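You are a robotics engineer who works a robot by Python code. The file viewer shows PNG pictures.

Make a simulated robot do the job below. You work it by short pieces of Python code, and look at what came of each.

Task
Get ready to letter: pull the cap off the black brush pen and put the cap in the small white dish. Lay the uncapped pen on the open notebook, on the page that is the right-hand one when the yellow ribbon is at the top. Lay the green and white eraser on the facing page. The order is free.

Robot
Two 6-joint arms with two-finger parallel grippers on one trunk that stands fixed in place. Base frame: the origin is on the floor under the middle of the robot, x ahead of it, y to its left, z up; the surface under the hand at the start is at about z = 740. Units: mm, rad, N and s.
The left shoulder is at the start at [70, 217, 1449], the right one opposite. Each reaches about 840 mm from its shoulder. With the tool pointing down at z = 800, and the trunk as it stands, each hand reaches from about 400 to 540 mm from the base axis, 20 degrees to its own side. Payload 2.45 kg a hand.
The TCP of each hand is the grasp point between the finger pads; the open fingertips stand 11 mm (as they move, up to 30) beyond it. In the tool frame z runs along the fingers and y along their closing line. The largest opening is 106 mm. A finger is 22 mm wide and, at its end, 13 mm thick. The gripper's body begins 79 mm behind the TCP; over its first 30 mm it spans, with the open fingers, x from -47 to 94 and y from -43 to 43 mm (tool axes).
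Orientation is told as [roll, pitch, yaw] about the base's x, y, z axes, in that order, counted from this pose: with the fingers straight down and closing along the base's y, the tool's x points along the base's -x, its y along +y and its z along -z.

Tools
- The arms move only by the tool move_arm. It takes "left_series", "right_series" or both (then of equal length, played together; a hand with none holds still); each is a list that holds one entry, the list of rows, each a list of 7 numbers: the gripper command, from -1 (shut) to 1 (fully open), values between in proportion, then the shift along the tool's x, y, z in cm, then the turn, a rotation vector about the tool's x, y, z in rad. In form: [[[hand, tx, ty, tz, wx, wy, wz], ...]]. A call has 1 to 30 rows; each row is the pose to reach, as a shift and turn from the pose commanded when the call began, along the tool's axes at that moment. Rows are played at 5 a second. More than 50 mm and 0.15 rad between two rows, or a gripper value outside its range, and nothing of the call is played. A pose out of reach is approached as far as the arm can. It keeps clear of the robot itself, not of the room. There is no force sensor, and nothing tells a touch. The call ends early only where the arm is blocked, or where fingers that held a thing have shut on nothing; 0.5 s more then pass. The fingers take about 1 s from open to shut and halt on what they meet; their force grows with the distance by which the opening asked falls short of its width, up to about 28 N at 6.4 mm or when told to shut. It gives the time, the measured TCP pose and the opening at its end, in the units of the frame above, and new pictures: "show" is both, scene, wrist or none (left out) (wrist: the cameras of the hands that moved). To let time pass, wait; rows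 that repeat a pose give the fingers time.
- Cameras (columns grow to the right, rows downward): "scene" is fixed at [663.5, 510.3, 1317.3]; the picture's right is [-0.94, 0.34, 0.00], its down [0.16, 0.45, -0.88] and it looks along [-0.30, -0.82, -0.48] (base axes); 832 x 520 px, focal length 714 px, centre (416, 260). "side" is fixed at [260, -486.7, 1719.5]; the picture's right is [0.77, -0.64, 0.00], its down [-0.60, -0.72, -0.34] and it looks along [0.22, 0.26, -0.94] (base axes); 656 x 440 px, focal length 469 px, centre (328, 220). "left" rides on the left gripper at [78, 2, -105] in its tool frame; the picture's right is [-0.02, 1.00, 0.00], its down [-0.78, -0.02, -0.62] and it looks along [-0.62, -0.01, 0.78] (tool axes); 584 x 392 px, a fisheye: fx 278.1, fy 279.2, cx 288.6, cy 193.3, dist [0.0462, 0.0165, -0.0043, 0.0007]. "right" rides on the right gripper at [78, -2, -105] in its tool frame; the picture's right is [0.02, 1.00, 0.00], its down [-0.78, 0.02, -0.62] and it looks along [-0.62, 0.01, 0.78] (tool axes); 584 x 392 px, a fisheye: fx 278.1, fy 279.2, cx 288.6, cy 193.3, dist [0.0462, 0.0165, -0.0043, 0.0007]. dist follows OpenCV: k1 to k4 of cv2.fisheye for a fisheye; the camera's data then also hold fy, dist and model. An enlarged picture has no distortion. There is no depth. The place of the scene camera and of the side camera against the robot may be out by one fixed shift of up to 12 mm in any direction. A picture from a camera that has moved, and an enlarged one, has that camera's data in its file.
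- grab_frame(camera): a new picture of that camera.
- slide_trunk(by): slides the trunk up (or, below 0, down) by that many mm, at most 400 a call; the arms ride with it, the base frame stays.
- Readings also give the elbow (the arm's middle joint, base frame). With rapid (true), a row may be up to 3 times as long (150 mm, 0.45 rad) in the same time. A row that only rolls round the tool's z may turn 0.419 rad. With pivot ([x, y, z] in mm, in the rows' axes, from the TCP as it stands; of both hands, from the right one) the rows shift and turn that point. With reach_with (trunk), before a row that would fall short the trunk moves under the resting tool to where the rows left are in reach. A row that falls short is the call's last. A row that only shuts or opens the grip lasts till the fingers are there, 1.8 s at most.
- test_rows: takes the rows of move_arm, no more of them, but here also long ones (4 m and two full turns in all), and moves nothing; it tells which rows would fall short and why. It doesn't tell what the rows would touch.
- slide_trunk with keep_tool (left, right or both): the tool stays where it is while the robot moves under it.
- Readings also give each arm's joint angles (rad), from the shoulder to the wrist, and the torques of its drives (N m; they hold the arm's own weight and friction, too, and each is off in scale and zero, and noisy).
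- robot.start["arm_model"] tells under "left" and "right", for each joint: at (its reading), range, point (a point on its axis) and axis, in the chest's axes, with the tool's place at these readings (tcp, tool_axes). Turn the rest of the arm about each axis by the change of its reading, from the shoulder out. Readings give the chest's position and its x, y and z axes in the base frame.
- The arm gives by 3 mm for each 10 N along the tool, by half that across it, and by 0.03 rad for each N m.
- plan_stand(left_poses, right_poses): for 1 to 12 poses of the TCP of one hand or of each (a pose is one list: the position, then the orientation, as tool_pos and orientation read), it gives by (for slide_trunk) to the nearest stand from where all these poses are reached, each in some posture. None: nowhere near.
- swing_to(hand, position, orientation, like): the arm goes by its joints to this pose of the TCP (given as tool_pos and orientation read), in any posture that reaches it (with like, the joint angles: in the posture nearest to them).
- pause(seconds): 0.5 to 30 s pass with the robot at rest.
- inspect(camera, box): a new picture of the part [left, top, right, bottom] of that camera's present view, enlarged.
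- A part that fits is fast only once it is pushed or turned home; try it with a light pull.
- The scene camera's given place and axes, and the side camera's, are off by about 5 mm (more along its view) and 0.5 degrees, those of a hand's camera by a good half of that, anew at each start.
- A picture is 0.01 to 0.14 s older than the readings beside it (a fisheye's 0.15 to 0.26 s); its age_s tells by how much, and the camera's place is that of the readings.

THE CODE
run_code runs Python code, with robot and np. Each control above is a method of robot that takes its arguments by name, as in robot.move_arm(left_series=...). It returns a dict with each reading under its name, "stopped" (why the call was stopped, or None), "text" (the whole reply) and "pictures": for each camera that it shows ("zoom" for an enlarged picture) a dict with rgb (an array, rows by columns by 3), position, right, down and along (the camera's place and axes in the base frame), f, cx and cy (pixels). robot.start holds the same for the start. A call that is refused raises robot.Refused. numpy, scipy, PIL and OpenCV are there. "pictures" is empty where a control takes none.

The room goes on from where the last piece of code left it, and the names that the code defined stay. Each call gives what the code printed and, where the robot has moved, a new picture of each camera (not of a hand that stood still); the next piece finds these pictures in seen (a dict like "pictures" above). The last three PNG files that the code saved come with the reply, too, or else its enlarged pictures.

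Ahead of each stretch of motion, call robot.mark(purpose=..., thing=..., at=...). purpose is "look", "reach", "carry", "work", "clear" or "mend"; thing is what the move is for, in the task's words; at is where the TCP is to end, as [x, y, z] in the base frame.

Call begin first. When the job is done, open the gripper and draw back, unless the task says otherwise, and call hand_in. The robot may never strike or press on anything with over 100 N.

Request:
begin()

```text
The code runs in /workdir/runs/start0.
t: 0.0
left_tool_pos: [422.5, 216.2, 968.3]
left_orientation: [0.001, 0.002, 0.0]
left_gripper_width: 105.6
left_joint angles: [0.0, 0.0, 0.0, 1.773, 0.0, -1.772, 0.0]
left_joint torques: [9.14, 0.07, -1.65, 7.06, 0.04, 0.08, 0.07]
left_elbow: [97.0, 215.3, 1152.0]
right_tool_pos: [293.5, -409.3, 968.8]
right_orientation: [0.002, 0.002, -0.001]
right_gripper_width: 106.1
right_joint angles: [-0.703, 1.292, 0.0, 1.969, 1.025, -1.03, 0.45]
right_joint torques: [3.97, 8.91, 0.87, 2.73, -0.03, 0.07, -0.03]
right_elbow: [36.4, -500.5, 1366.2]
trunk travel left (down, up): [-921.0, 19.0]
chest position: [3.4, -1.0, 1449.1]
chest axes: [[1.0, 0.0002, -0.0017], [-0.0002, 1.0, 0.0011], [0.0017, -0.0011, 1.0]]
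at 0 s; pictures: scene, right, left, side
```

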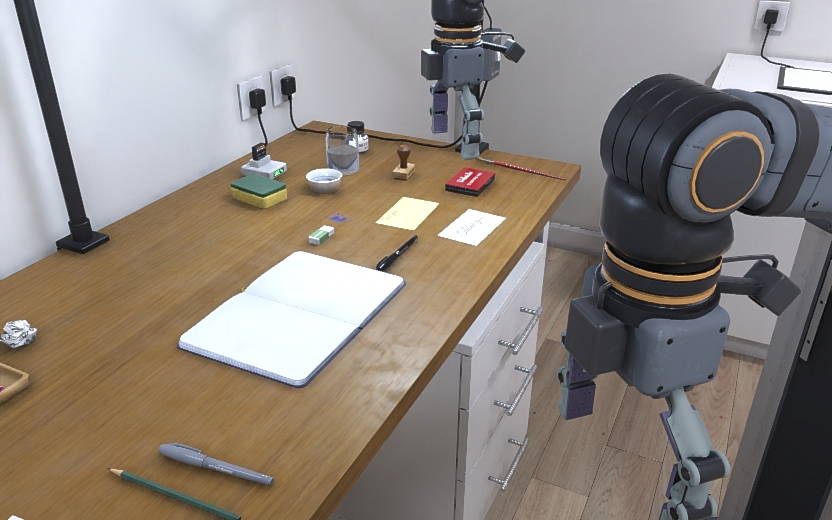

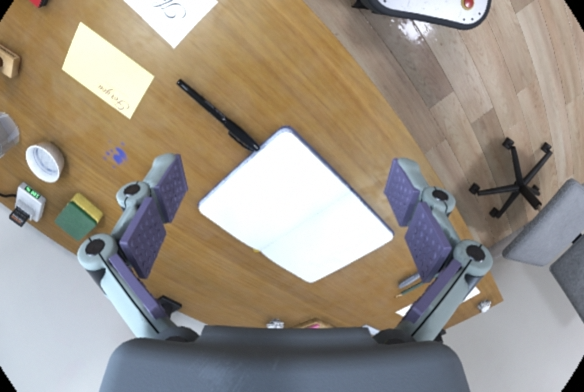

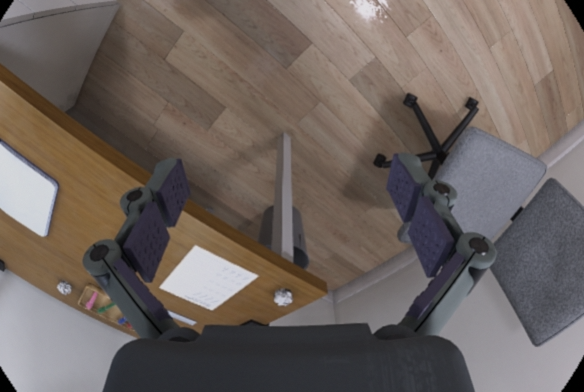

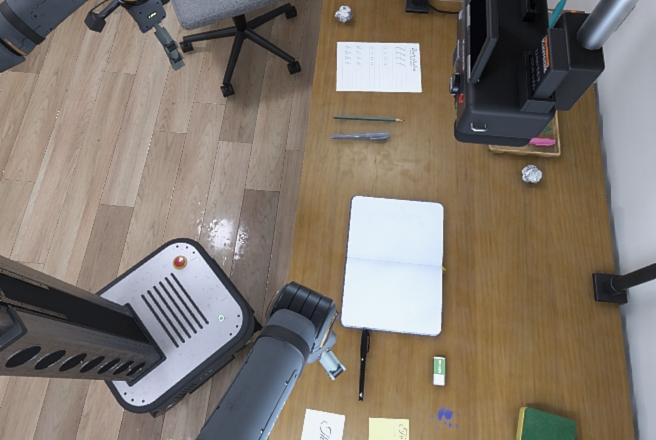

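```python
import json
print(robot.start.keys())
print(robot.start['text'])
print(robot.start['arm_model'])
for k,v in robot.start['pictures'].items():
    print(k,{a:b for a,b in v.items() if a!='rgb'})
r=robot.inspect(camera='side',box=[320,300,460,420])
r=robot.inspect(camera='scene',box=[290,200,450,300])
r=robot.inspect(camera='right',box=[160,60,290,170])
```

```text
dict_keys(['stopped', 'text', 't', 'left_tool_pos', 'left_orientation', 'left_gripper_width', 'left_joint angles', 'left_joint torques', 'left_elbow', 'right_tool_pos', 'right_orientation', 'right_gripper_width', 'right_joint angles', 'right_joint torques', 'right_elbow', 'trunk travel left (down, up)', 'chest position', 'chest axes', 'pictures', 'arm_model'])
t: 0.0
left_tool_pos: [422.5, 216.2, 968.3]
left_orientation: [0.001, 0.002, 0.0]
left_gripper_width: 105.6
left_joint angles: [0.0, 0.0, 0.0, 1.773, 0.0, -1.772, 0.0]
left_joint torques: [9.14, 0.07, -1.65, 7.06, 0.04, 0.08, 0.07]
left_elbow: [97.0, 215.3, 1152.0]
right_tool_pos: [293.5, -409.3, 968.8]
right_orientation: [0.002, 0.002, -0.001]
right_gripper_width: 106.1
right_joint angles: [-0.703, 1.292, 0.0, 1.969, 1.025, -1.03, 0.45]
right_joint torques: [3.97, 8.91, 0.87, 2.73, -0.03, 0.07, -0.03]
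right_elbow: [36.4, -500.5, 1366.2]
trunk travel left (down, up): [-921.0, 19.0]
chest position: [3.4, -1.0, 1449.1]
chest axes: [[1.0, 0.0002, -0.0017], [-0.0002, 1.0, 0.0011], [0.0017, -0.0011, 1.0]]
{'left': {'at': [-0.0007, 0.00052, 0.0, 1.77343, 0.00052, -1.77203, 0.00017], 'range': [[-1.15192, 2.96706], [-0.40143, 2.56563], [0.0, 0.0], [0.03491, 2.51327], [-2.86234, 2.86234], [-2.00713, 0.95993], [-3.00197, 3.00197]], 'point': [[67.5, 149.3, 0.4], [67.5, 218.3, 0.3], [67.6, 218.2, -89.0], [97.4, 218.1, -297.3], [204.4, 218.1, -305.4], [419.1, 218.1, -261.0], [419.3, 218.0, -316.0]], 'axis': [[0.0, -1.0, 0.0011], [1.0, 0.0, 0.001], [0.0, 0.0, 0.0], [0.0, -1.0, 0.0006], [-0.9793, -0.0001, -0.2023], [-0.0001, -1.0, 0.0012], [-0.0025, 0.0012, 1.0]], 'slides': [False, False, False, False, False, False, False], 'tcp': [419.7, 217.9, -478.0], 'tool_axes': [[-1.0, 0.0, -0.0025], [0.0, 1.0, -0.0012], [0.0025, -0.0012, -1.0]]}, 'right': {'at': [-0.70389, 1.29085, 0.0, 1.96925, 1.02433, -1.02957, 0.44995], 'range': [[-1.15192, 2.96706], [-0.40143, 2.56563], [0.0, 0.0], [0.03491, 2.51327], [-2.86234, 2.86234], [-2.00713, 0.95993], [-3.00197, 3.00197]], 'point': [[67.5, -146.1, 0.7], [67.5, -215.1, 0.8], [51.6, -300.9, -17.9], [37.0, -501.2, -80.8], [120.6, -489.0, -146.9], [290.1, -407.3, -259.6], [290.2, -407.4, -314.6]], 'axis': [[0.0, -1.0, 0.0011], [-0.7634, 0.0007, 0.6459], [0.0, 0.0, 0.0], [0.6208, -0.2754, 0.734], [0.7728, 0.3724, -0.5139], [0.4352, -0.9003, 0.002], [0.0023, -0.0011, -1.0]], 'slides': [False, False, False, False, False, False, False], 'tcp': [290.6, -407.6, -476.6], 'tool_axes': [[-1.0, -0.0002, -0.0023], [-0.0002, 1.0, -0.0011], [0.0023, -0.0011, -1.0]]}}
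scene {'position': array([ 663.5,  510.3, 1317.3]), 'right': array([-0.9407,  0.3394,  0.    ]), 'down': array([ 0.1633,  0.4526, -0.8766]), 'along': array([-0.2975, -0.8246, -0.4812]), 'f': 714.3, 'cx': 416.0, 'cy': 260.0, 'age_s': 0.077}
right {'position': array([ 217.9, -412.1, 1074.8]), 'right': array([-0.0224,  0.9998,  0.0011]), 'down': array([0.7844, 0.0168, 0.62  ]), 'along': array([ 0.6198,  0.0147, -0.7847]), 'f': 278.1, 'cx': 288.6, 'cy': 193.3, 'fy': 279.2, 'dist': array([ 0.0462,  0.0165, -0.0043,  0.0007]), 'model': 'fisheye', 'age_s': 0.196}
left {'position': array([ 345.3,  216.4, 1074.7]), 'right': array([0.0213, 0.9998, 0.0024]), 'down': array([ 0.784 , -0.0182,  0.6205]), 'along': array([ 0.6204, -0.0113, -0.7842]), 'f': 278.1, 'cx': 288.6, 'cy': 193.3, 'fy': 279.2, 'dist': array([ 0.0462,  0.0165, -0.0043,  0.0007]), 'model': 'fisheye', 'age_s': 0.182}
side {'position': array([ 260. , -486.7, 1719.5]), 'right': array([ 0.7702, -0.6378,  0.    ]), 'down': array([-0.5997, -0.7243, -0.3401]), 'along': array([ 0.2169,  0.262 , -0.9404]), 'f': 468.8, 'cx': 328.0, 'cy': 220.0, 'age_s': 0.096}
at 0 s; pictures: 002_zoom.png, 003_zoom.png, 004_zoom.png
```

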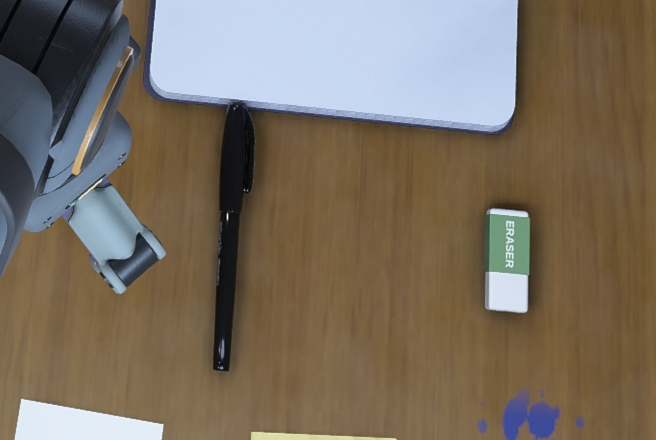

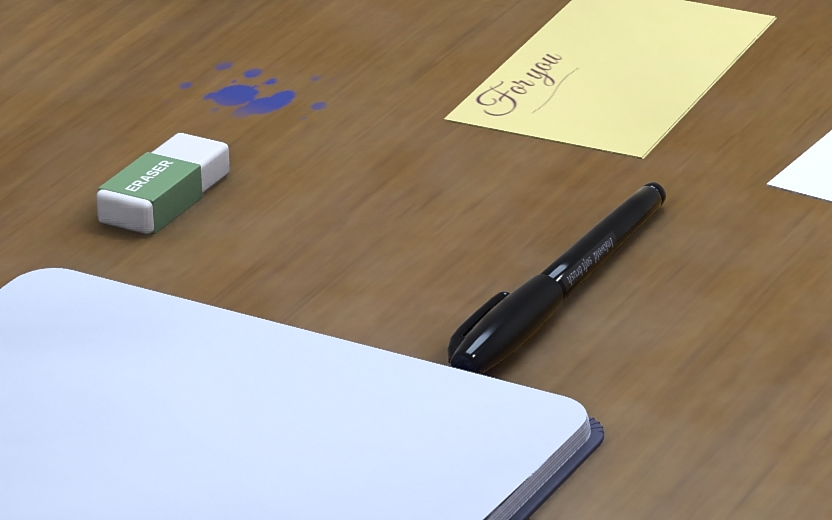

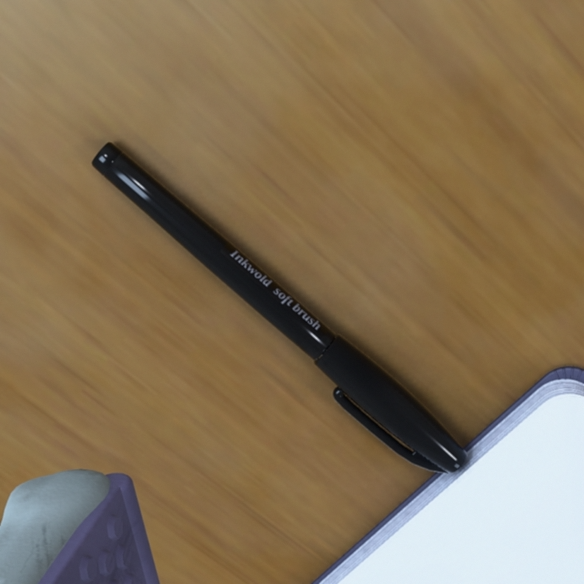

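```python
import cv2
from PIL import Image
from scipy.spatial.transform import Rotation as Rot
np.set_printoptions(precision=3,suppress=True)
def ray(p,u,v):
    if p.get('model')=='fisheye':
        K=np.array([[p['f'],0,p['cx']],[0,p['fy'],p['cy']],[0,0,1.]])
        x,y=cv2.fisheye.undistortPoints(np.array([[[u,v]]],float),K,np.array(p['dist'],float))[0,0]
    else:
        x=(u-p['cx'])/p['f'];y=(v-p['cy'])/p.get('fy',p['f'])
    d=np.array(p['along'])+x*np.array(p['right'])+y*np.array(p['down'])
    return np.array(p['position'],float),d/np.linalg.norm(d)
def onz(p,u,v,z):
    o,d=ray(p,u,v);return o+d*(z-o[2])/d[2]
def tri(*obs):
    A=np.zeros((3,3));b=np.zeros(3);rs=[]
    for p,u,v in obs:
        o,d=ray(p,u,v);M=np.eye(3)-np.outer(d,d);A+=M;b+=M@o;rs.append((o,M))
    X=np.linalg.solve(A,b)
    return X,np.array([np.linalg.norm(M@(X-o)) for o,M in rs])
def proj(p,X):
    d=np.array(X,float)-p['position'];x,y,z=d@p['right'],d@p['down'],d@p['along']
    if p.get('model')=='fisheye':
        r=np.hypot(x,y);th=np.arctan2(r,z);k=p['dist'];td=th*(1+k[0]*th**2+k[1]*th**4+k[2]*th**6+k[3]*th**8)
        return np.array([p['cx']+p['f']*td*x/r,p['cy']+p['fy']*td*y/r])
    return np.array([p['cx']+p['f']*x/z,p['cy']+p.get('fy',p['f'])*y/z])
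def zoom(cam,box):
    return robot.inspect(camera=cam,box=[int(round(b)) for b in box])['pictures']['zoom']
def save(p,n): Image.fromarray(p['rgb'].astype(np.uint8)).save(n)
S0=robot.start['pictures']
zs1=zoom('side',[320,300,460,420]);zc1=zoom('scene',[290,200,450,300]);zr1=zoom('right',[160,60,290,170])
print({a:b for a,b in zr1.items() if a!='rgb'})
zs2=zoom('side',[320,180,470,350]);zc2=zoom('scene',[160,230,420,400]);zr2=zoom('right',[185,110,405,295])
```

```text
{'position': array([ 217.9, -412.1, 1074.8]), 'right': array([-0.022,  1.   ,  0.001]), 'down': array([0.784, 0.017, 0.62 ]), 'along': array([ 0.62 ,  0.015, -0.785]), 'f': 1092.9, 'cx': 578.0, 'cy': 636.1, 'age_s': 0.196}
at 0 s; pictures: 008_zoom.png, 009_zoom.png, 010_zoom.png
```

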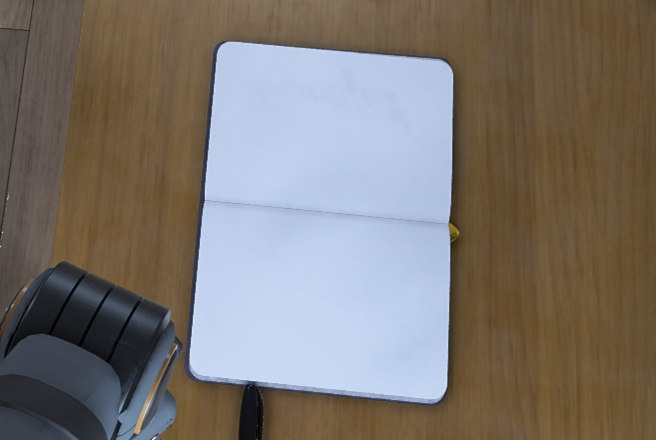

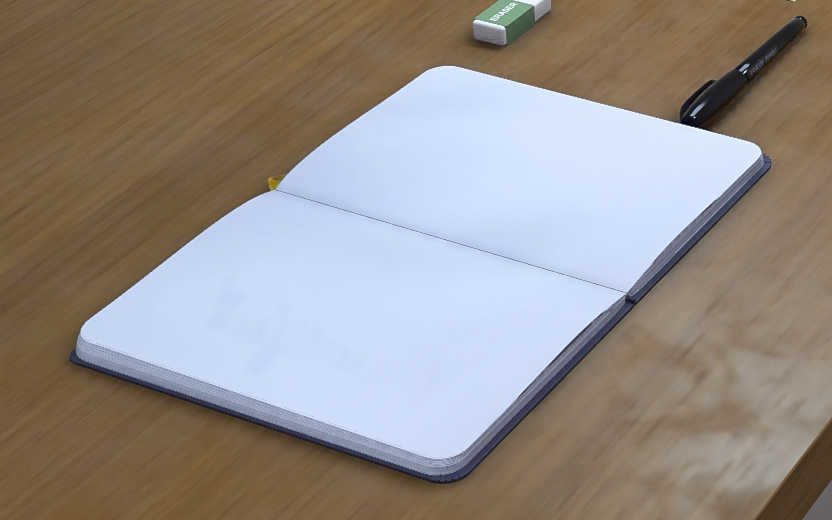

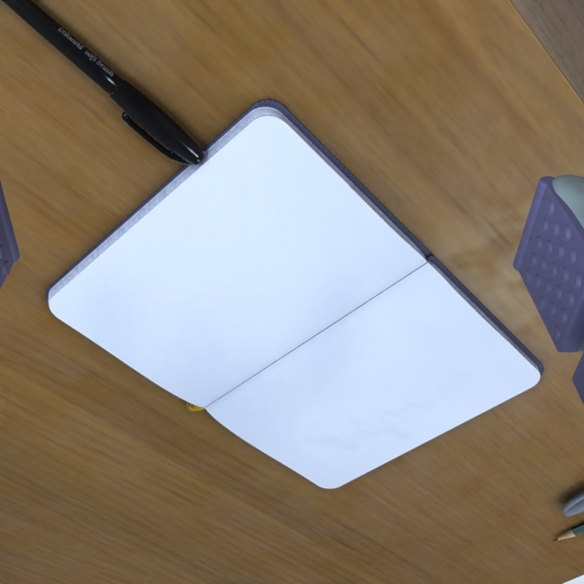

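```python
print('spine bottom',tri((zs2,204,200),(zc2,628,293),(zr2,428,261)))
print('spine top',tri((zs2,449,223),(zc2,276,190),(zr2,205,408)))
print('pen tail',tri((zs1,221,370),(zc1,657,190),(zr1,101,154)))
print('pen cap mouth',tri((zs1,230,210),(zc1,553,284),(zr1,325,351)))
print('pen cap end',tri((zs1,237,103),(zc1,462,365),(zr1,460,464)))
print('yellow corner',tri((zs1,251,433),(zc1,645,157)),tri((zs1,396,438),(zc1,444,119)))
for z in (740,745,750):
    print(z,onz(zr1,101,154,z),onz(zr1,325,351,z),onz(zr1,460,464,z))
    print(z,onz(zs1,221,370,z),onz(zs1,230,210,z),onz(zs1,237,103,z))
zc3=zoom('scene',[280,110,430,205]);zr3=zoom('right',[0,100,120,240]);zs3=zoom('side',[340,315,400,365])
```

```text
spine bottom (array([ 459.466, -309.528,  753.438]), array([1.251, 6.944, 6.787]))
spine top (array([ 598.035, -450.758,  756.022]), array([2.838, 4.87 , 2.35 ]))
pen tail (array([ 294.578, -538.897,  756.952]), array([ 3.665, 10.118,  8.24 ]))
pen cap mouth (array([ 349.634, -482.479,  760.704]), array([3.04 , 9.971, 7.424]))
pen cap end (array([ 389.961, -443.583,  759.134]), array([2.112, 8.025, 6.058]))
yellow corner (array([ 282.241, -573.97 ,  747.851]), array([5.83, 5.83])) (array([ 338.966, -623.956,  749.257]), array([5.474, 5.474]))
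740 [ 307.575 -547.793  740.   ] [ 366.562 -490.303  740.   ] [ 407.105 -448.482  740.   ]
740 [ 296.02  -543.459  740.   ] [ 353.484 -484.839  740.   ] [ 394.328 -443.955  740.   ]
745 [ 306.236 -545.767  745.   ] [ 364.342 -489.135  745.   ] [ 404.279 -447.938  745.   ]
745 [ 295.837 -543.169  745.   ] [ 353.007 -484.849  745.   ] [ 393.643 -444.173  745.   ]
750 [ 304.896 -543.74   750.   ] [ 362.122 -487.968  750.   ] [ 401.454 -447.395  750.   ]
750 [ 295.653 -542.879  750.   ] [ 352.53  -484.858  750.   ] [ 392.957 -444.391  750.   ]
at 0 s; pictures: 011_zoom.png, 012_zoom.png, 013_zoom.png
```

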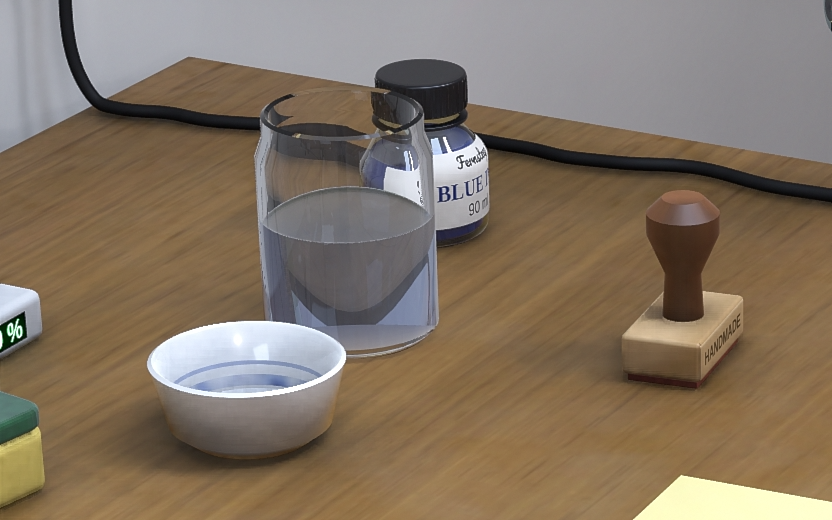

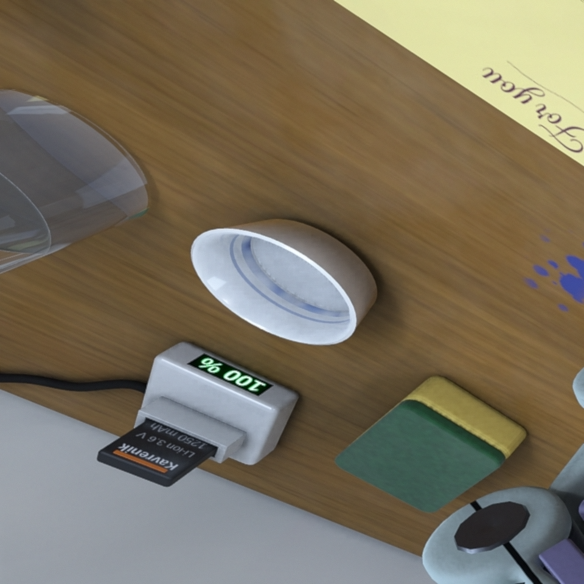

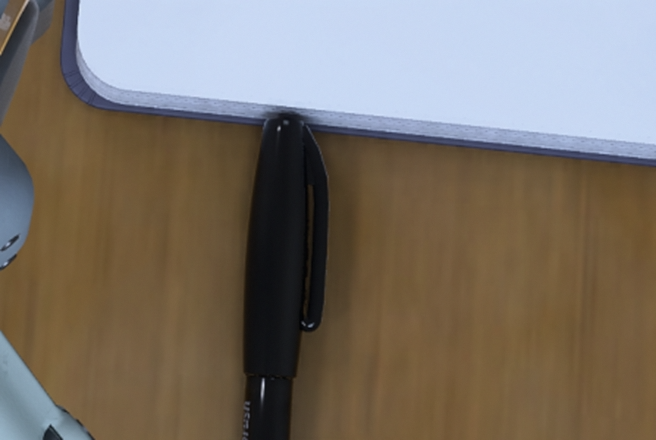

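```python
zc4=zoom('scene',[400,0,540,170]);zc5=zoom('scene',[415,75,505,165]);zr4=zoom('right',[100,130,220,290])
```

```text
at 0 s; pictures: 014_zoom.png, 015_zoom.png, 016_zoom.png
```

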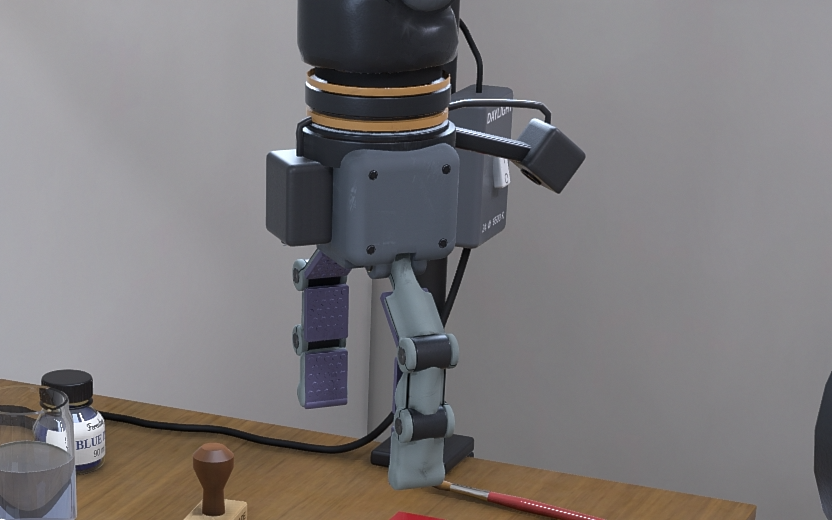

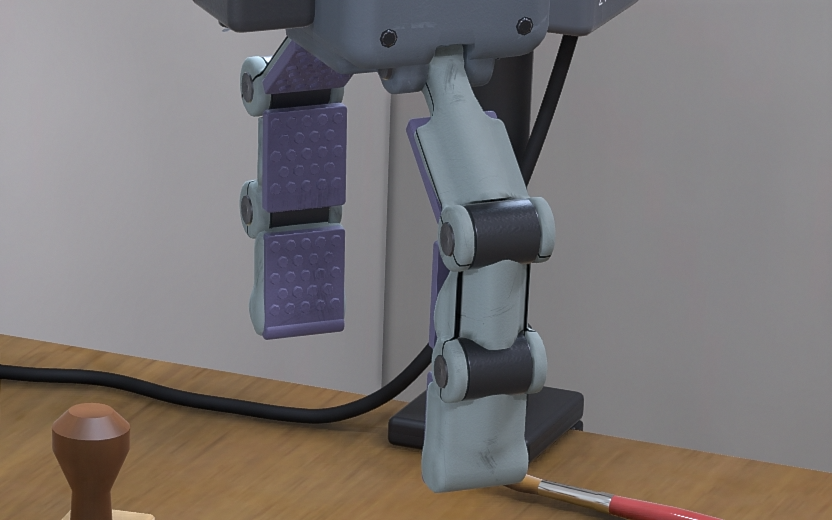

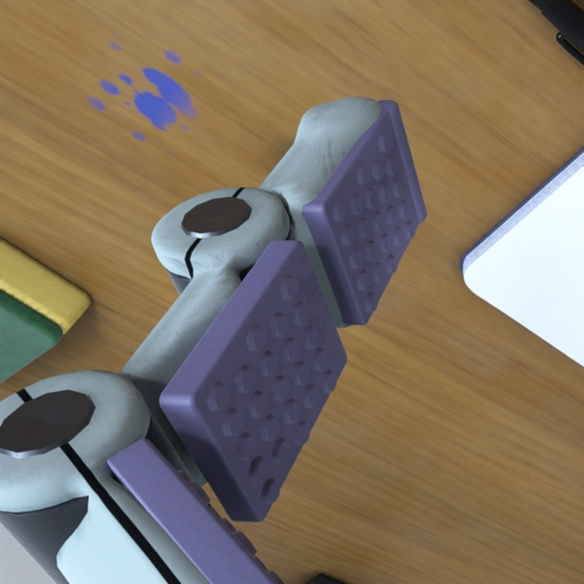

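```python
zs4=zoom('side',[80,0,200,80]);zc6=zoom('scene',[280,270,420,395]);zl1=zoom('left',[0,120,100,250])
```

```text
at 0 s; pictures: 017_zoom.png, 018_zoom.png, 019_zoom.png
```

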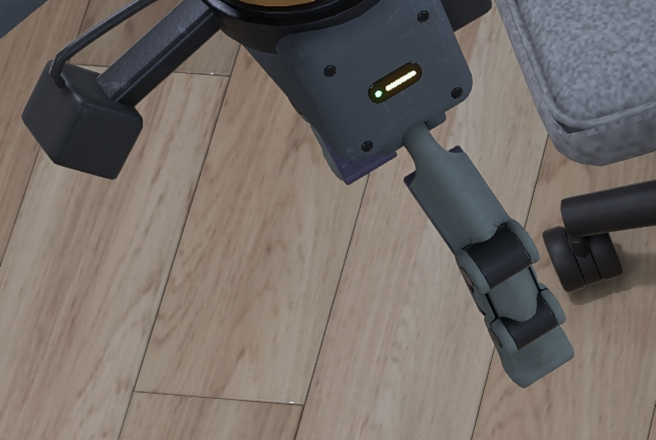

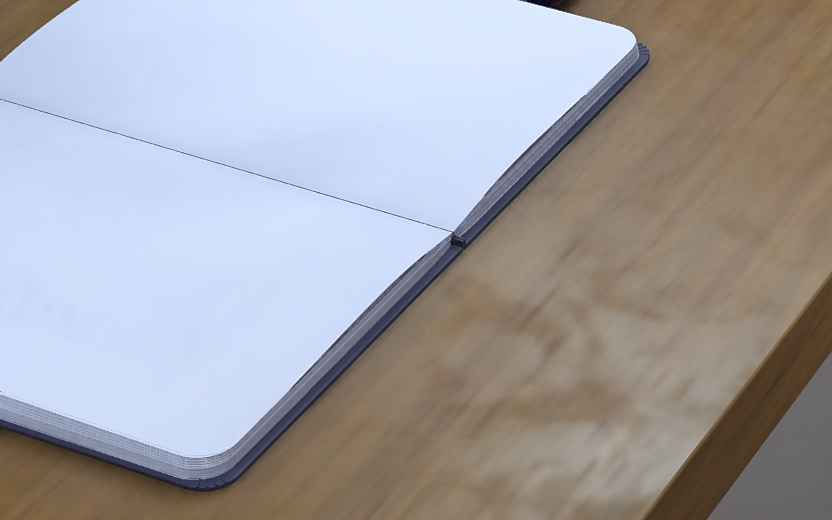

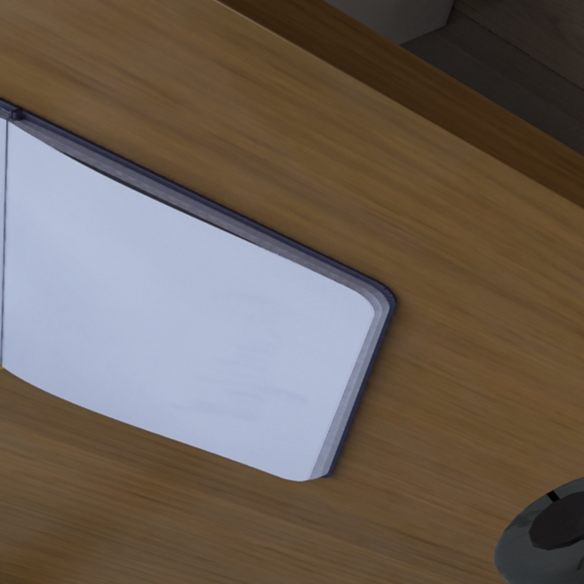

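```python
zc7=zoom('scene',[370,180,515,260]);zr5=zoom('right',[50,0,230,130]);zs5=zoom('side',[295,380,470,440])
```

```text
at 0 s; pictures: 020_zoom.png, 021_zoom.png, 022_zoom.png
```

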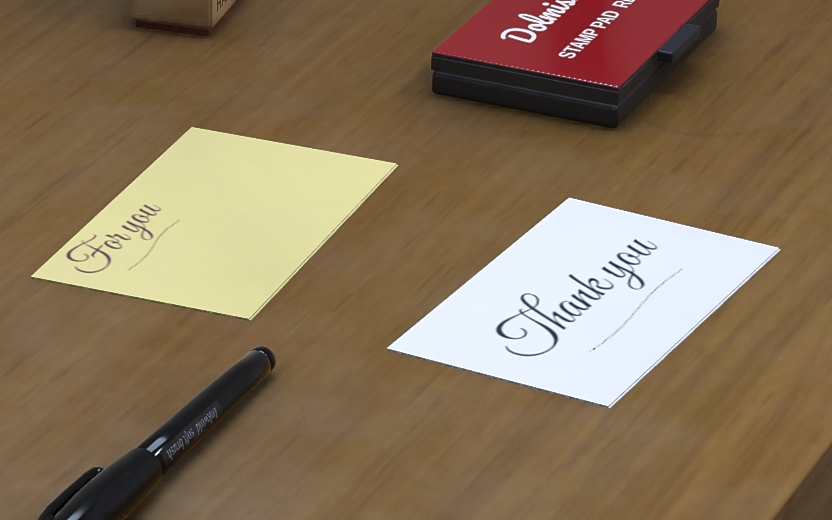

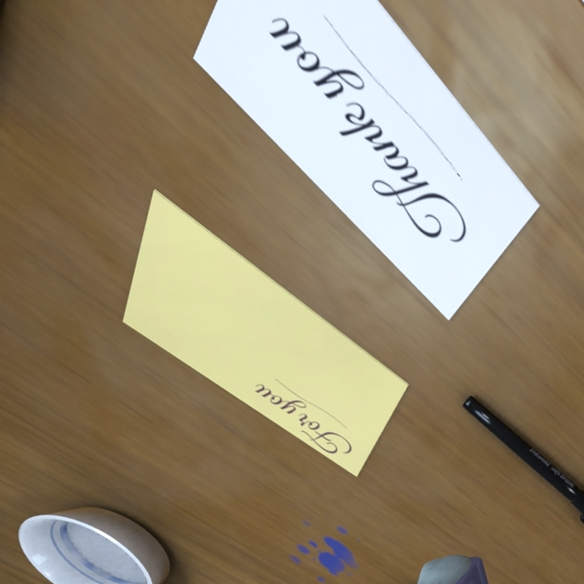

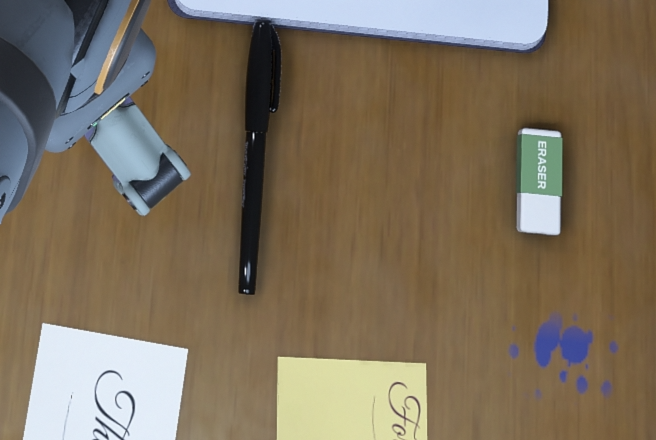

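```python
zs6=zoom('side',[320,30,440,150]);zl2=zoom('left',[150,230,270,335]);zc8=zoom('scene',[0,420,290,520])
```

```text
at 0 s; pictures: 023_zoom.png, 024_zoom.png, 025_zoom.png
```

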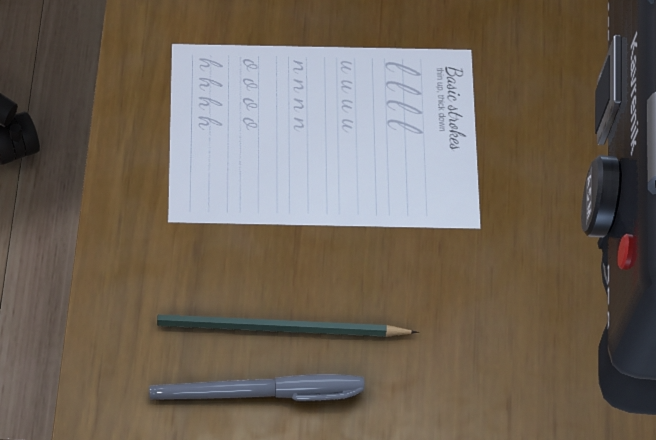

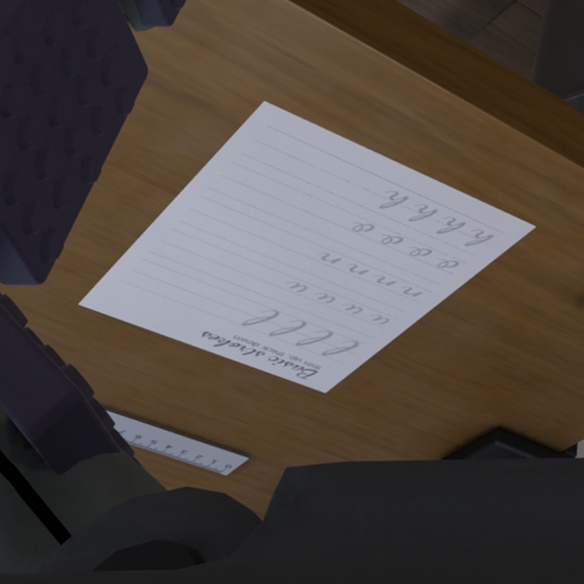

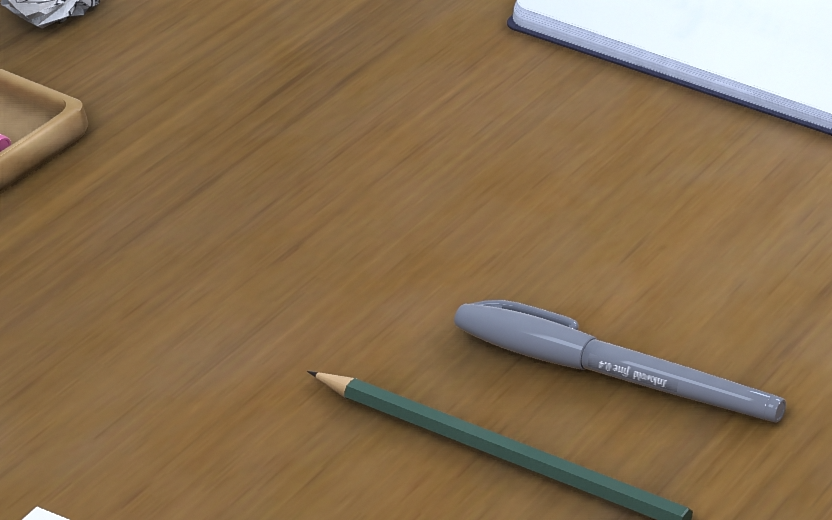

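```python
zr6=zoom('right',[360,140,480,300]);zl3=zoom('left',[100,130,220,290]);zl4=zoom('left',[360,140,480,300])
```

```text
at 0 s; pictures: 026_zoom.png, 027_zoom.png, 028_zoom.png
```

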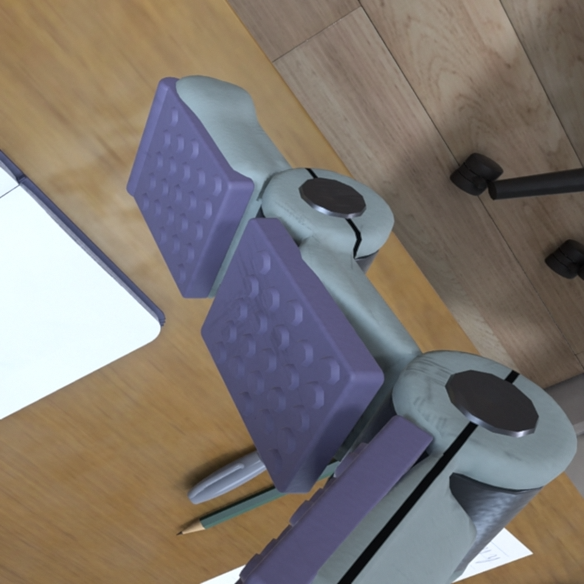

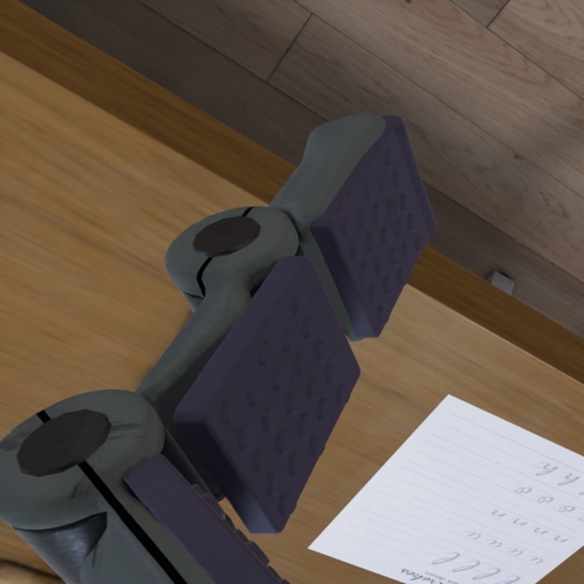

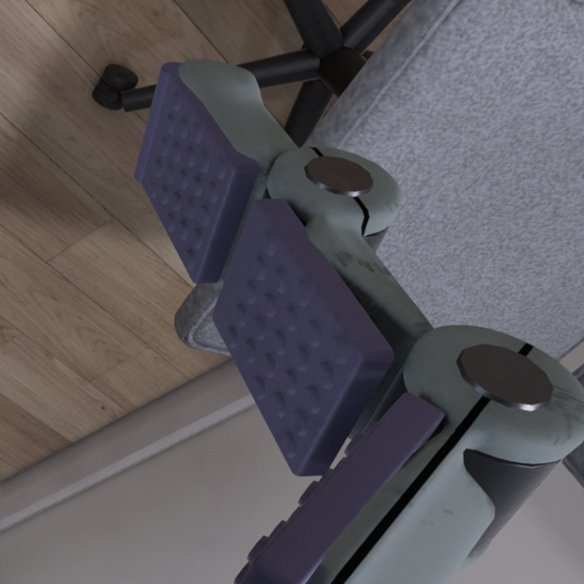

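```python
from scipy.optimize import least_squares
R0=np.diag([-1.,1,-1])
def ori2R(o): return Rot.from_euler('xyz',o).as_matrix()@R0
def R2ori(R): return Rot.from_matrix(R@R0.T).as_euler('xyz')
def pose(rd,h): return np.array(rd[h+'_tool_pos'],float),ori2R(rd[h+'_orientation'])
st=robot.start
CAMS=['scene','side','right','left']
def corr(p,c):
    C=np.array([p['right'],p['down'],p['along']],float).T
    U,_,Vt=np.linalg.svd(C);C=U@Vt
    q=dict(p);q['position']=np.array(p['position'])+C@c[:3]
    C2=C@Rot.from_rotvec(c[3:]).as_matrix()
    q['right'],q['down'],q['along']=C2.T
    return q
# world landmarks: name:(height above the desk or None,[(cam,pic,u,v)])
LM={
'y1':(0.5,[('scene',zc7,251,319),('right',zr5,408.5,384),('side',zs5,278,357)]),
'y2':(0.5,[('scene',zc7,30,277),('right',zr5,357,476.5),('side',zs5,426,363)]),
'y3':(0.5,[('scene',zc7,192,127),('right',zr5,123,321)]),
'y4':(0.5,[('scene',zc7,398,164),('right',zr5,155,189.5)]),
'w1':(0.5,[('scene',zc7,610,407),('right',zr5,540,206),('side',zs5,43,323)]),
'w2':(0.5,[('scene',zc7,387,348.5),('right',zr5,449.5,320),('side',zs5,188,349)]),
'w3':(0.5,[('scene',zc7,570,197.5),('right',zr5,193.5,58)]),
'ink1':(0,[('scene',zc1,319,106),('right',zr4,173,57),('side',zs5,514,351)]),
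'ink2':(0,[('scene',zc1,186,86),('right',zr4,139,136),('side',zs5,613,347)]),
'ink3':(0,[('scene',zc1,224,66),('right',zr4,97,104),('side',zs5,606,388)]),
'sb':(None,[('side',zs2,204,200),('scene',zc2,628,293),('right',zr2,428,261),('left',zl1,8,120)]),
'st':(None,[('side',zs2,449,223),('scene',zc2,276,190),('right',zr2,205,408),('left',zl1,2,367)]),
'p1':(0.3,[('side',zs6,168.5,222),('left',zl2,265,101)]),
'p2':(0.3,[('side',zs6,172,44),('left',zl2,536,227),('right',zr6,533,553)]),
'p3':(0.3,[('side',zs6,471,50),('left',zl2,326,393)]),
'p4':(0.3,[('side',zs6,480.5,228.5),('left',zl2,78,304),('scene',zc8,37,507)]),
'pt':(3.5,[('side',zs6,419,331.5),('scene',zc8,306,372),('right',zr6,177,534)]),
}
# finger landmarks: (hand, readings, cam, pic, u, v, kind, sx, sy)
FL=[]
for h,pic,sy,pts in [('right',zr4,-1,[(396,101),(427,217),(216,216),(46,421)]),('right',zr6,1,[(161,78),(126,190),(332,197),(492,401)]),
                     ('left',zl3,-1,[(400,117),(437,228),(226,235),(64,441)]),('left',zl4,1,[(164,63),(135,177),(338,175),(504,375)])]:
    for (u,v),k,sx in zip(pts,[0,0,1,2],[1,-1,1,1]): FL.append((h,st,h,pic,u,v,k,sx,sy))
for (u,v,k,sx,sy) in [(265,338,0,-1,-1),(344,330,0,1,-1),(246,208,1,-1,-1),(247,85,2,-1,-1),(441,372,1,-1,1),(447,239,2,-1,1)]:
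    FL.append(('right',st,'scene',zc5,u,v,k,sx,sy))
def BA(verbose=True):
    names=list(LM)
    x0=np.r_[np.zeros(24),740,[10.5,53,11,14,62,-24,15,66,-58],np.concatenate([tri(*[(p,u,v) for c,p,u,v in LM[n][1]])[0] for n in names])]
    def res(x,v=False):
        cc={c:x[6*i:6*i+6] for i,c in enumerate(CAMS)};zt=x[24];F=x[25:34].reshape(3,3);P=x[34:].reshape(-1,3);r=[]
        for c in CAMS:
            s=(8,0.008) if c in('scene','side') else (2,0.005)
            r+=list(cc[c][:3]/s[0])+list(cc[c][3:]/s[1])
        r+=[(zt-740)/5,(F[0,0]-10.7)/0.5,(F[0,1]-53)/0.7,(F[0,2]-10.7)/0.7]
        for n,X in zip(names,P):
            hgt,ob=LM[n]
            if hgt is not None: r.append((X[2]-zt-hgt)/0.3)
            for c,p,u,w in ob:
                e=proj(corr(p,cc[c]),X)-(u,w);r+=list(e/1.2)
                if v and np.linalg.norm(e)>1.5: print(n,c,e)
        for h,rd,c,p,u,w,k,sx,sy in FL:
            t,R=pose(rd,h);X=t+R@(F[k]*[sx,sy,1]);e=proj(corr(p,cc[c]),X)-(u,w);r+=list(e/3)
            if v and np.linalg.norm(e)>3: print(h,c,k,sx,sy,e)
        return np.array(r)
    s=least_squares(res,x0,x_scale='jac');x=s.x
    res(x,verbose)
    sd=np.sqrt(np.diag(np.linalg.inv(s.jac.T@s.jac)))
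    cc={c:x[6*i:6*i+6] for i,c in enumerate(CAMS)}
    if verbose:
        print('cost',s.cost,cc,'zt',x[24],sd[24]);print(x[25:34].reshape(3,3))
        for n,X,d in zip(names,x[34:].reshape(-1,3),sd[34:].reshape(-1,3)): print(n,X,d)
    return cc,x[24]
CC,ZT=BA()
def T(*obs): return tri(*[(corr(p,CC[c]),u,v) for c,p,u,v in obs])
def Z(c,p,u,v,z): return onz(corr(p,CC[c]),u,v,z)
print('pen tail',T(('side',zs1,221,370),('scene',zc1,657,190),('right',zr1,101,154)))
print('pen cap mouth',T(('side',zs1,230,210),('scene',zc1,553,284),('right',zr1,325,351)))
print('pen cap end',T(('side',zs1,237,103),('scene',zc1,462,365),('right',zr1,460,464)))
```

```text
cost 10.66755136158857 {'scene': array([-9.069,  1.131,  4.766, -0.005, -0.008, -0.01 ]), 'side': array([ 4.599, -2.568,  2.209,  0.001,  0.002, -0.   ]), 'right': array([ 1.712, -3.405, -1.375, -0.002,  0.002,  0.001]), 'left': array([ 1.665, -1.97 , -0.49 ,  0.001, -0.   ,  0.005])} zt 738.5083262231376 1.170278437459634
[[ 11.119  53.4    10.406]
 [ 12.13   65.828 -20.057]
 [ 12.129  66.621 -52.123]]
y1 [ 296.2   -577.248  738.995] [0.599 0.924 1.181]
y2 [ 353.036 -628.001  738.954] [0.641 1.108 1.188]
y3 [ 267.574 -722.423  738.987] [0.779 1.48  1.22 ]
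y4 [ 211.379 -671.355  739.002] [0.788 1.27  1.217]
w1 [ 213.315 -487.455  738.998] [0.603 0.678 1.168]
w2 [ 263.078 -544.775  738.995] [0.591 0.822 1.176]
w3 [ 166.912 -628.188  739.026] [0.825 1.108 1.213]
ink1 [ 391.716 -652.786  738.567] [0.677 1.19  1.189]
ink2 [ 432.445 -684.045  738.521] [0.746 1.332 1.194]
ink3 [ 415.816 -695.624  738.584] [0.734 1.357 1.196]
sb [ 469.938 -307.972  744.882] [0.807 0.688 1.079]
st [ 611.5   -451.179  745.215] [1.154 1.004 1.262]
p1 [727.225  34.729 738.771] [1.661 0.744 1.192]
p2 [824.367 146.232 738.851] [2.096 0.87  1.207]
p3 [982.838   8.632 738.795] [2.614 1.03  1.209]
p4 [ 885.634 -103.248  738.754] [2.114 0.989 1.216]
pt [ 797.723 -136.956  742.018] [1.792 0.927 1.194]
pen tail (array([ 303.402, -543.554,  744.015]), array([0.284, 0.324, 0.098]))
pen cap mouth (array([ 359.529, -485.417,  748.246]), array([0.87 , 1.179, 0.535]))
pen cap end (array([ 400.461, -445.182,  747.397]), array([0.606, 0.208, 0.597]))
at 0 s; pictures: none, as the robot has not moved
```

```python
zs7=zoom('side',[410,350,470,392]);zc9=zoom('scene',[298,220,346,250]);zr7=zoom('right',[212,108,268,160])
```

```text
at 0 s; pictures: 029_zoom.png, 030_zoom.png, 031_zoom.png
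```

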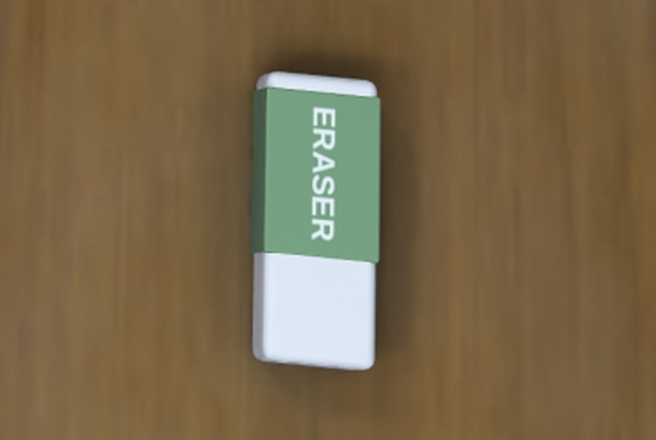

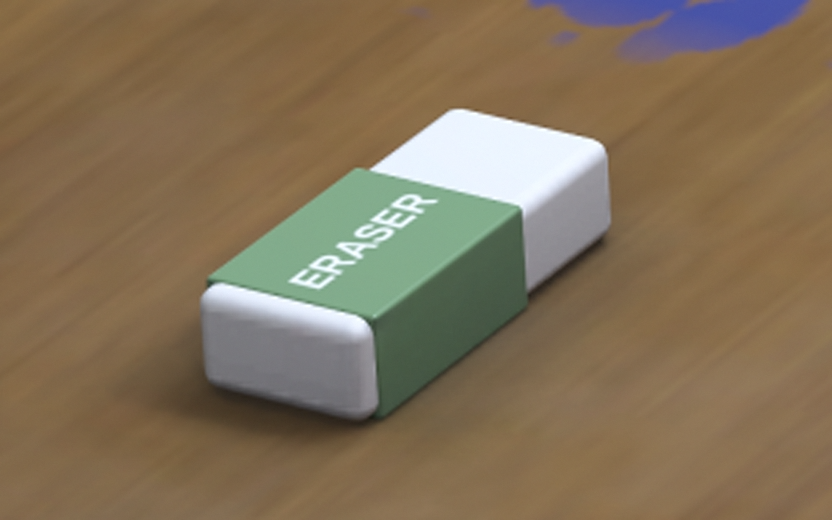

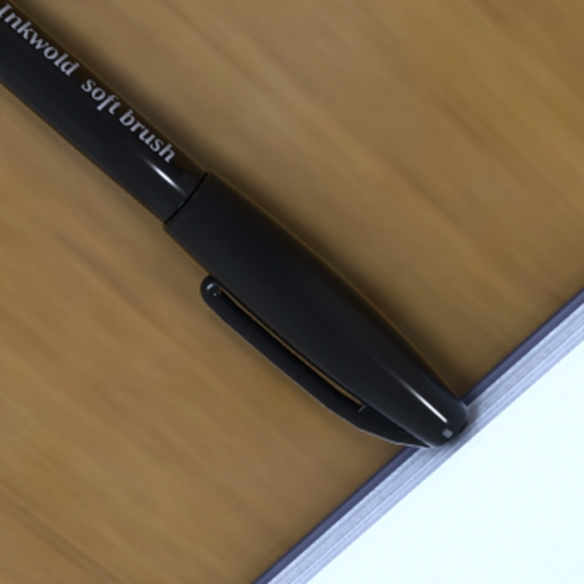

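```python
E=[T(('side',zs7,*a),('scene',zc9,*b)) for a,b in [((267,87),(375,319)),((380,98),(207,279)),((265,252),(521,207)),((379,262),(358,168))]]
print(E)
ze=np.mean([e[0][2] for e in E])
e1=Z('side',zs7,322,76,ze-1.5);e2=Z('side',zs7,319,366,ze-1.5);print('eraser ends',e1,e2,np.linalg.norm(e1-e2),(e1+e2)/2,np.degrees(np.arctan2(*(e1-e2)[1::-1])),'w',np.linalg.norm(E[0][0]-E[1][0]))
def circ(P):
    P=np.array(P)[:,:2];A=np.c_[2*P,np.ones(len(P))];s=np.linalg.lstsq(A,(P**2).sum(1),rcond=None)[0];r=np.sqrt(s[2]+s[0]**2+s[1]**2);return s[:2],r,np.std(np.linalg.norm(P-s[:2],axis=1))
for z in (758,762,766,770):
    print(z,circ([Z('scene',zc3,u,v,z) for u,v in [(148,363),(247,321),(346,355),(247,397),(180,333),(315,331),(180,388),(315,384)]]),
      circ([Z('right',zr3,u,v,z) for u,v in [(191,252),(225,228),(356,320),(322,345),(300,255),(240,318)]]))
print('glass base',circ([Z('scene',zc3,u,v,740) for u,v in [(439,325),(355,357),(400,350),(425,339),(266,322)]]))
for z in (820,830,840): print(z,circ([Z('scene',zc3,u,v,z) for u,v in [(260,115),(342,87),(424,112),(342,139)]]))
print('stamp',Z('scene',zc3,698,389,739),'sponge',Z('side',S0['side'],521,407,768),Z('side',S0['side'],577,421,768))
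print('charger',Z('right',zr3,299,398,739))
# pen widths
for a,b in [((205,172),(163,222)),((210,173),(164,230)),((312,252),(262,312)),((245,195),(200,292))]:
    print(np.linalg.norm(Z('right',zr7,*a,746.5)-Z('right',zr7,*b,746.5)))
print('clip end',T(('right',zr7,212,287),('side',zs3,311,325),('scene',zc1,502,298)))
print('barrel near tail',np.linalg.norm(Z('right',zr1,125,153,744)-Z('right',zr1,104,176,744)))
# page outline
for z in (748,750,752):
  print(z)
  for n,a,b,c in [('RB',(194,374),(761,152),(266,115)),('RT',(443,395),(442,66),(48,303)),('LB',(221,45),(444,458),(541,378)),('LT',(448,65),(82,333),(330,489))]:
    print(n,Z('side',zs2,*a,z),Z('scene',zc2,*b,z),Z('right',zr2,*c,z))
print('desk edge',Z('side',S0['side'],323,0,738.5),Z('side',S0['side'],292,280,738.5))
print('pole',Z('side',S0['side'],612,288,745))
```

```text
[(array([ 467.305, -576.703,  750.547]), array([0.046, 0.046])), (array([ 482.397, -591.796,  750.488]), array([0.039, 0.039])), (array([ 446.377, -597.907,  750.44 ]), array([0.107, 0.107])), (array([ 461.379, -612.735,  750.588]), array([0.072, 0.072]))]
eraser ends [ 477.025 -582.046  749.016] [ 440.215 -619.001  749.016] 52.15977769861086 [ 458.62  -600.523  749.016] 45.11233465629783 w 21.34448103483071
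758 (array([ 400.573, -834.133]), np.float64(36.52523889704087), np.float64(0.6365829669568394)) (array([ 412.291, -823.036]), np.float64(37.1282499488438), np.float64(0.5162350512174241))
762 (array([ 402.517, -824.508]), np.float64(36.262474469939534), np.float64(0.6320033567019919)) (array([ 409.783, -817.81 ]), np.float64(36.657929579727984), np.float64(0.509695667858892))
766 (array([ 404.461, -814.883]), np.float64(35.999710042839354), np.float64(0.6274237464471399)) (array([ 407.275, -812.584]), np.float64(36.18760921058714), np.float64(0.5031562845003754))
770 (array([ 406.406, -805.258]), np.float64(35.736945615748496), np.float64(0.6228441361922578)) (array([ 404.768, -807.357]), np.float64(35.71728884145289), np.float64(0.4966169011419126))
glass base (array([ 345.123, -898.791]), np.float64(33.8394743551109), np.float64(0.2665766709013214))
820 (array([ 341.002, -915.916]), np.float64(31.06622701380998), np.float64(0.3949991798588995))
830 (array([ 347.678, -887.178]), np.float64(30.43737508073341), np.float64(0.3870034873756799))
840 (array([ 354.354, -858.44 ]), np.float64(29.80852314766789), np.float64(0.37900779489239333))
stamp [ 236.645 -796.141  739.   ] sponge [ 528.205 -743.113  768.   ] [ 590.674 -826.413  768.   ]
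charger [ 507.441 -889.028  739.   ]
11.468177346514771
12.894959252459145
14.099269205431472
19.17402538619378
clip end (array([ 375.179, -483.85 ,  746.199]), array([0.286, 0.418, 0.617]))
barrel near tail 9.899172398542312
748
RB [ 371.177 -411.026  748.   ] [ 373.84  -404.305  748.   ] [ 372.522 -409.721  748.   ]
RT [ 510.861 -547.673  748.   ] [ 509.464 -546.937  748.   ] [ 506.378 -547.482  748.   ]
LB [ 570.457 -211.962  748.   ] [ 573.544 -212.61   748.   ] [ 570.62  -211.618  748.   ]
LT [ 708.931 -350.681  748.   ] [ 708.424 -351.144  748.   ] [ 709.291 -351.027  748.   ]
750
RB [ 370.959 -411.183  750.   ] [ 374.889 -401.096  750.   ] [ 371.551 -409.726  750.   ]
RT [ 510.356 -547.549  750.   ] [ 510.034 -543.225  750.   ] [ 504.585 -546.64   750.   ]
LB [ 569.829 -212.529  750.   ] [ 573.887 -210.079  750.   ] [ 568.432 -212.839  750.   ]
LT [ 708.017 -350.962  750.   ] [ 708.291 -348.123  750.   ] [ 706.252 -351.392  750.   ]
752
RB [ 370.742 -411.34   752.   ] [ 375.939 -397.887  752.   ] [ 370.58 -409.73  752.  ]
RT [ 509.85  -547.424  752.   ] [ 510.604 -539.512  752.   ] [ 502.792 -545.799  752.   ]
LB [ 569.201 -213.097  752.   ] [ 574.231 -207.547  752.   ] [ 566.245 -214.059  752.   ]
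LT [ 707.103 -351.244  752.   ] [ 708.158 -345.102  752.   ] [ 703.214 -351.757  752.   ]
desk edge [883.902 277.595 738.5  ] [ 348.534 -269.875  738.5  ]
pole [ 855.221 -713.283  745.   ]
at 0 s; pictures: none, as the robot has not moved
```

```python
SB=np.array([469.9,-308.0,0]);STP=np.array([611.5,-451.2,0]);bv=(STP-SB)/np.linalg.norm(STP-SB);av=np.array([bv[1],-bv[0],0]);print(av,bv)
def page(a,b,z): return SB+a*av+b*bv+np.array([0,0,z])
def topage(X): d=np.array(X)-SB;return np.array([d@av,d@bv,d[2]])
zr8=zoom('right',[192,195,272,262]);zc10=zoom('scene',[232,244,312,298]);zl5=zoom('left',[0,130,70,200])
def edgeprof(c,p,b,As,z0=738,z1=758):
    q=corr(p,CC[c]);im=p['rgb'].astype(np.float32);out=[]
    for a in As:
        zs=np.arange(z0,z1,0.05);uv=np.array([proj(q,page(a,b,z)) for z in zs],np.float32)
        val=cv2.remap(im,uv[:,0:1],uv[:,1:2],cv2.INTER_LINEAR)[:,0,2]
        g=np.abs(np.gradient(cv2.GaussianBlur(val[:,None],(1,15),3)[:,0]));out.append((int(a),round(float(zs[g.argmax()]),1)))
    return out
print(edgeprof('right',zr8,201.4,range(5,135,8)))
print(edgeprof('scene',zc10,201.4,range(5,135,8)))
print(edgeprof('left',zl1,201.4,range(-5,-135,-8)))
print(edgeprof('right',zr2,201.4,range(-5,-135,-8)))
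```

```text
[-0.711 -0.703  0.   ] [ 0.703 -0.711  0.   ]
[(5, 746.4), (13, 748.5), (21, 749.7), (29, 750.4), (37, 750.8), (45, 751.1), (53, 751.0), (61, 750.9), (69, 750.6), (77, 750.3), (85, 750.0), (93, 749.7), (101, 749.4), (109, 749.2), (117, 749.0), (125, 748.9), (133, 748.5)]
[(5, 747.0), (13, 748.8), (21, 749.9), (29, 750.4), (37, 750.8), (45, 750.9), (53, 750.9), (61, 750.7), (69, 750.4), (77, 750.1), (85, 749.8), (93, 749.5), (101, 749.2), (109, 749.0), (117, 748.9), (125, 748.8), (133, 748.2)]
[(-5, 746.6), (-13, 748.3), (-21, 749.4), (-29, 750.0), (-37, 750.4), (-45, 750.6), (-53, 750.5), (-61, 750.3), (-69, 750.2), (-77, 749.9), (-85, 749.5), (-93, 749.3), (-101, 749.1), (-109, 748.9), (-117, 748.9), (-125, 748.7), (-133, 748.4)]
[(-5, 747.4), (-13, 749.2), (-21, 750.2), (-29, 750.9), (-37, 751.4), (-45, 751.3), (-53, 751.0), (-61, 751.2), (-69, 750.7), (-77, 750.3), (-85, 750.0), (-93, 749.5), (-101, 750.4), (-109, 749.9), (-117, 749.9), (-125, 749.7), (-133, 748.7)]
at 0 s; pictures: 032_zoom.png, 033_zoom.png, 034_zoom.png
```

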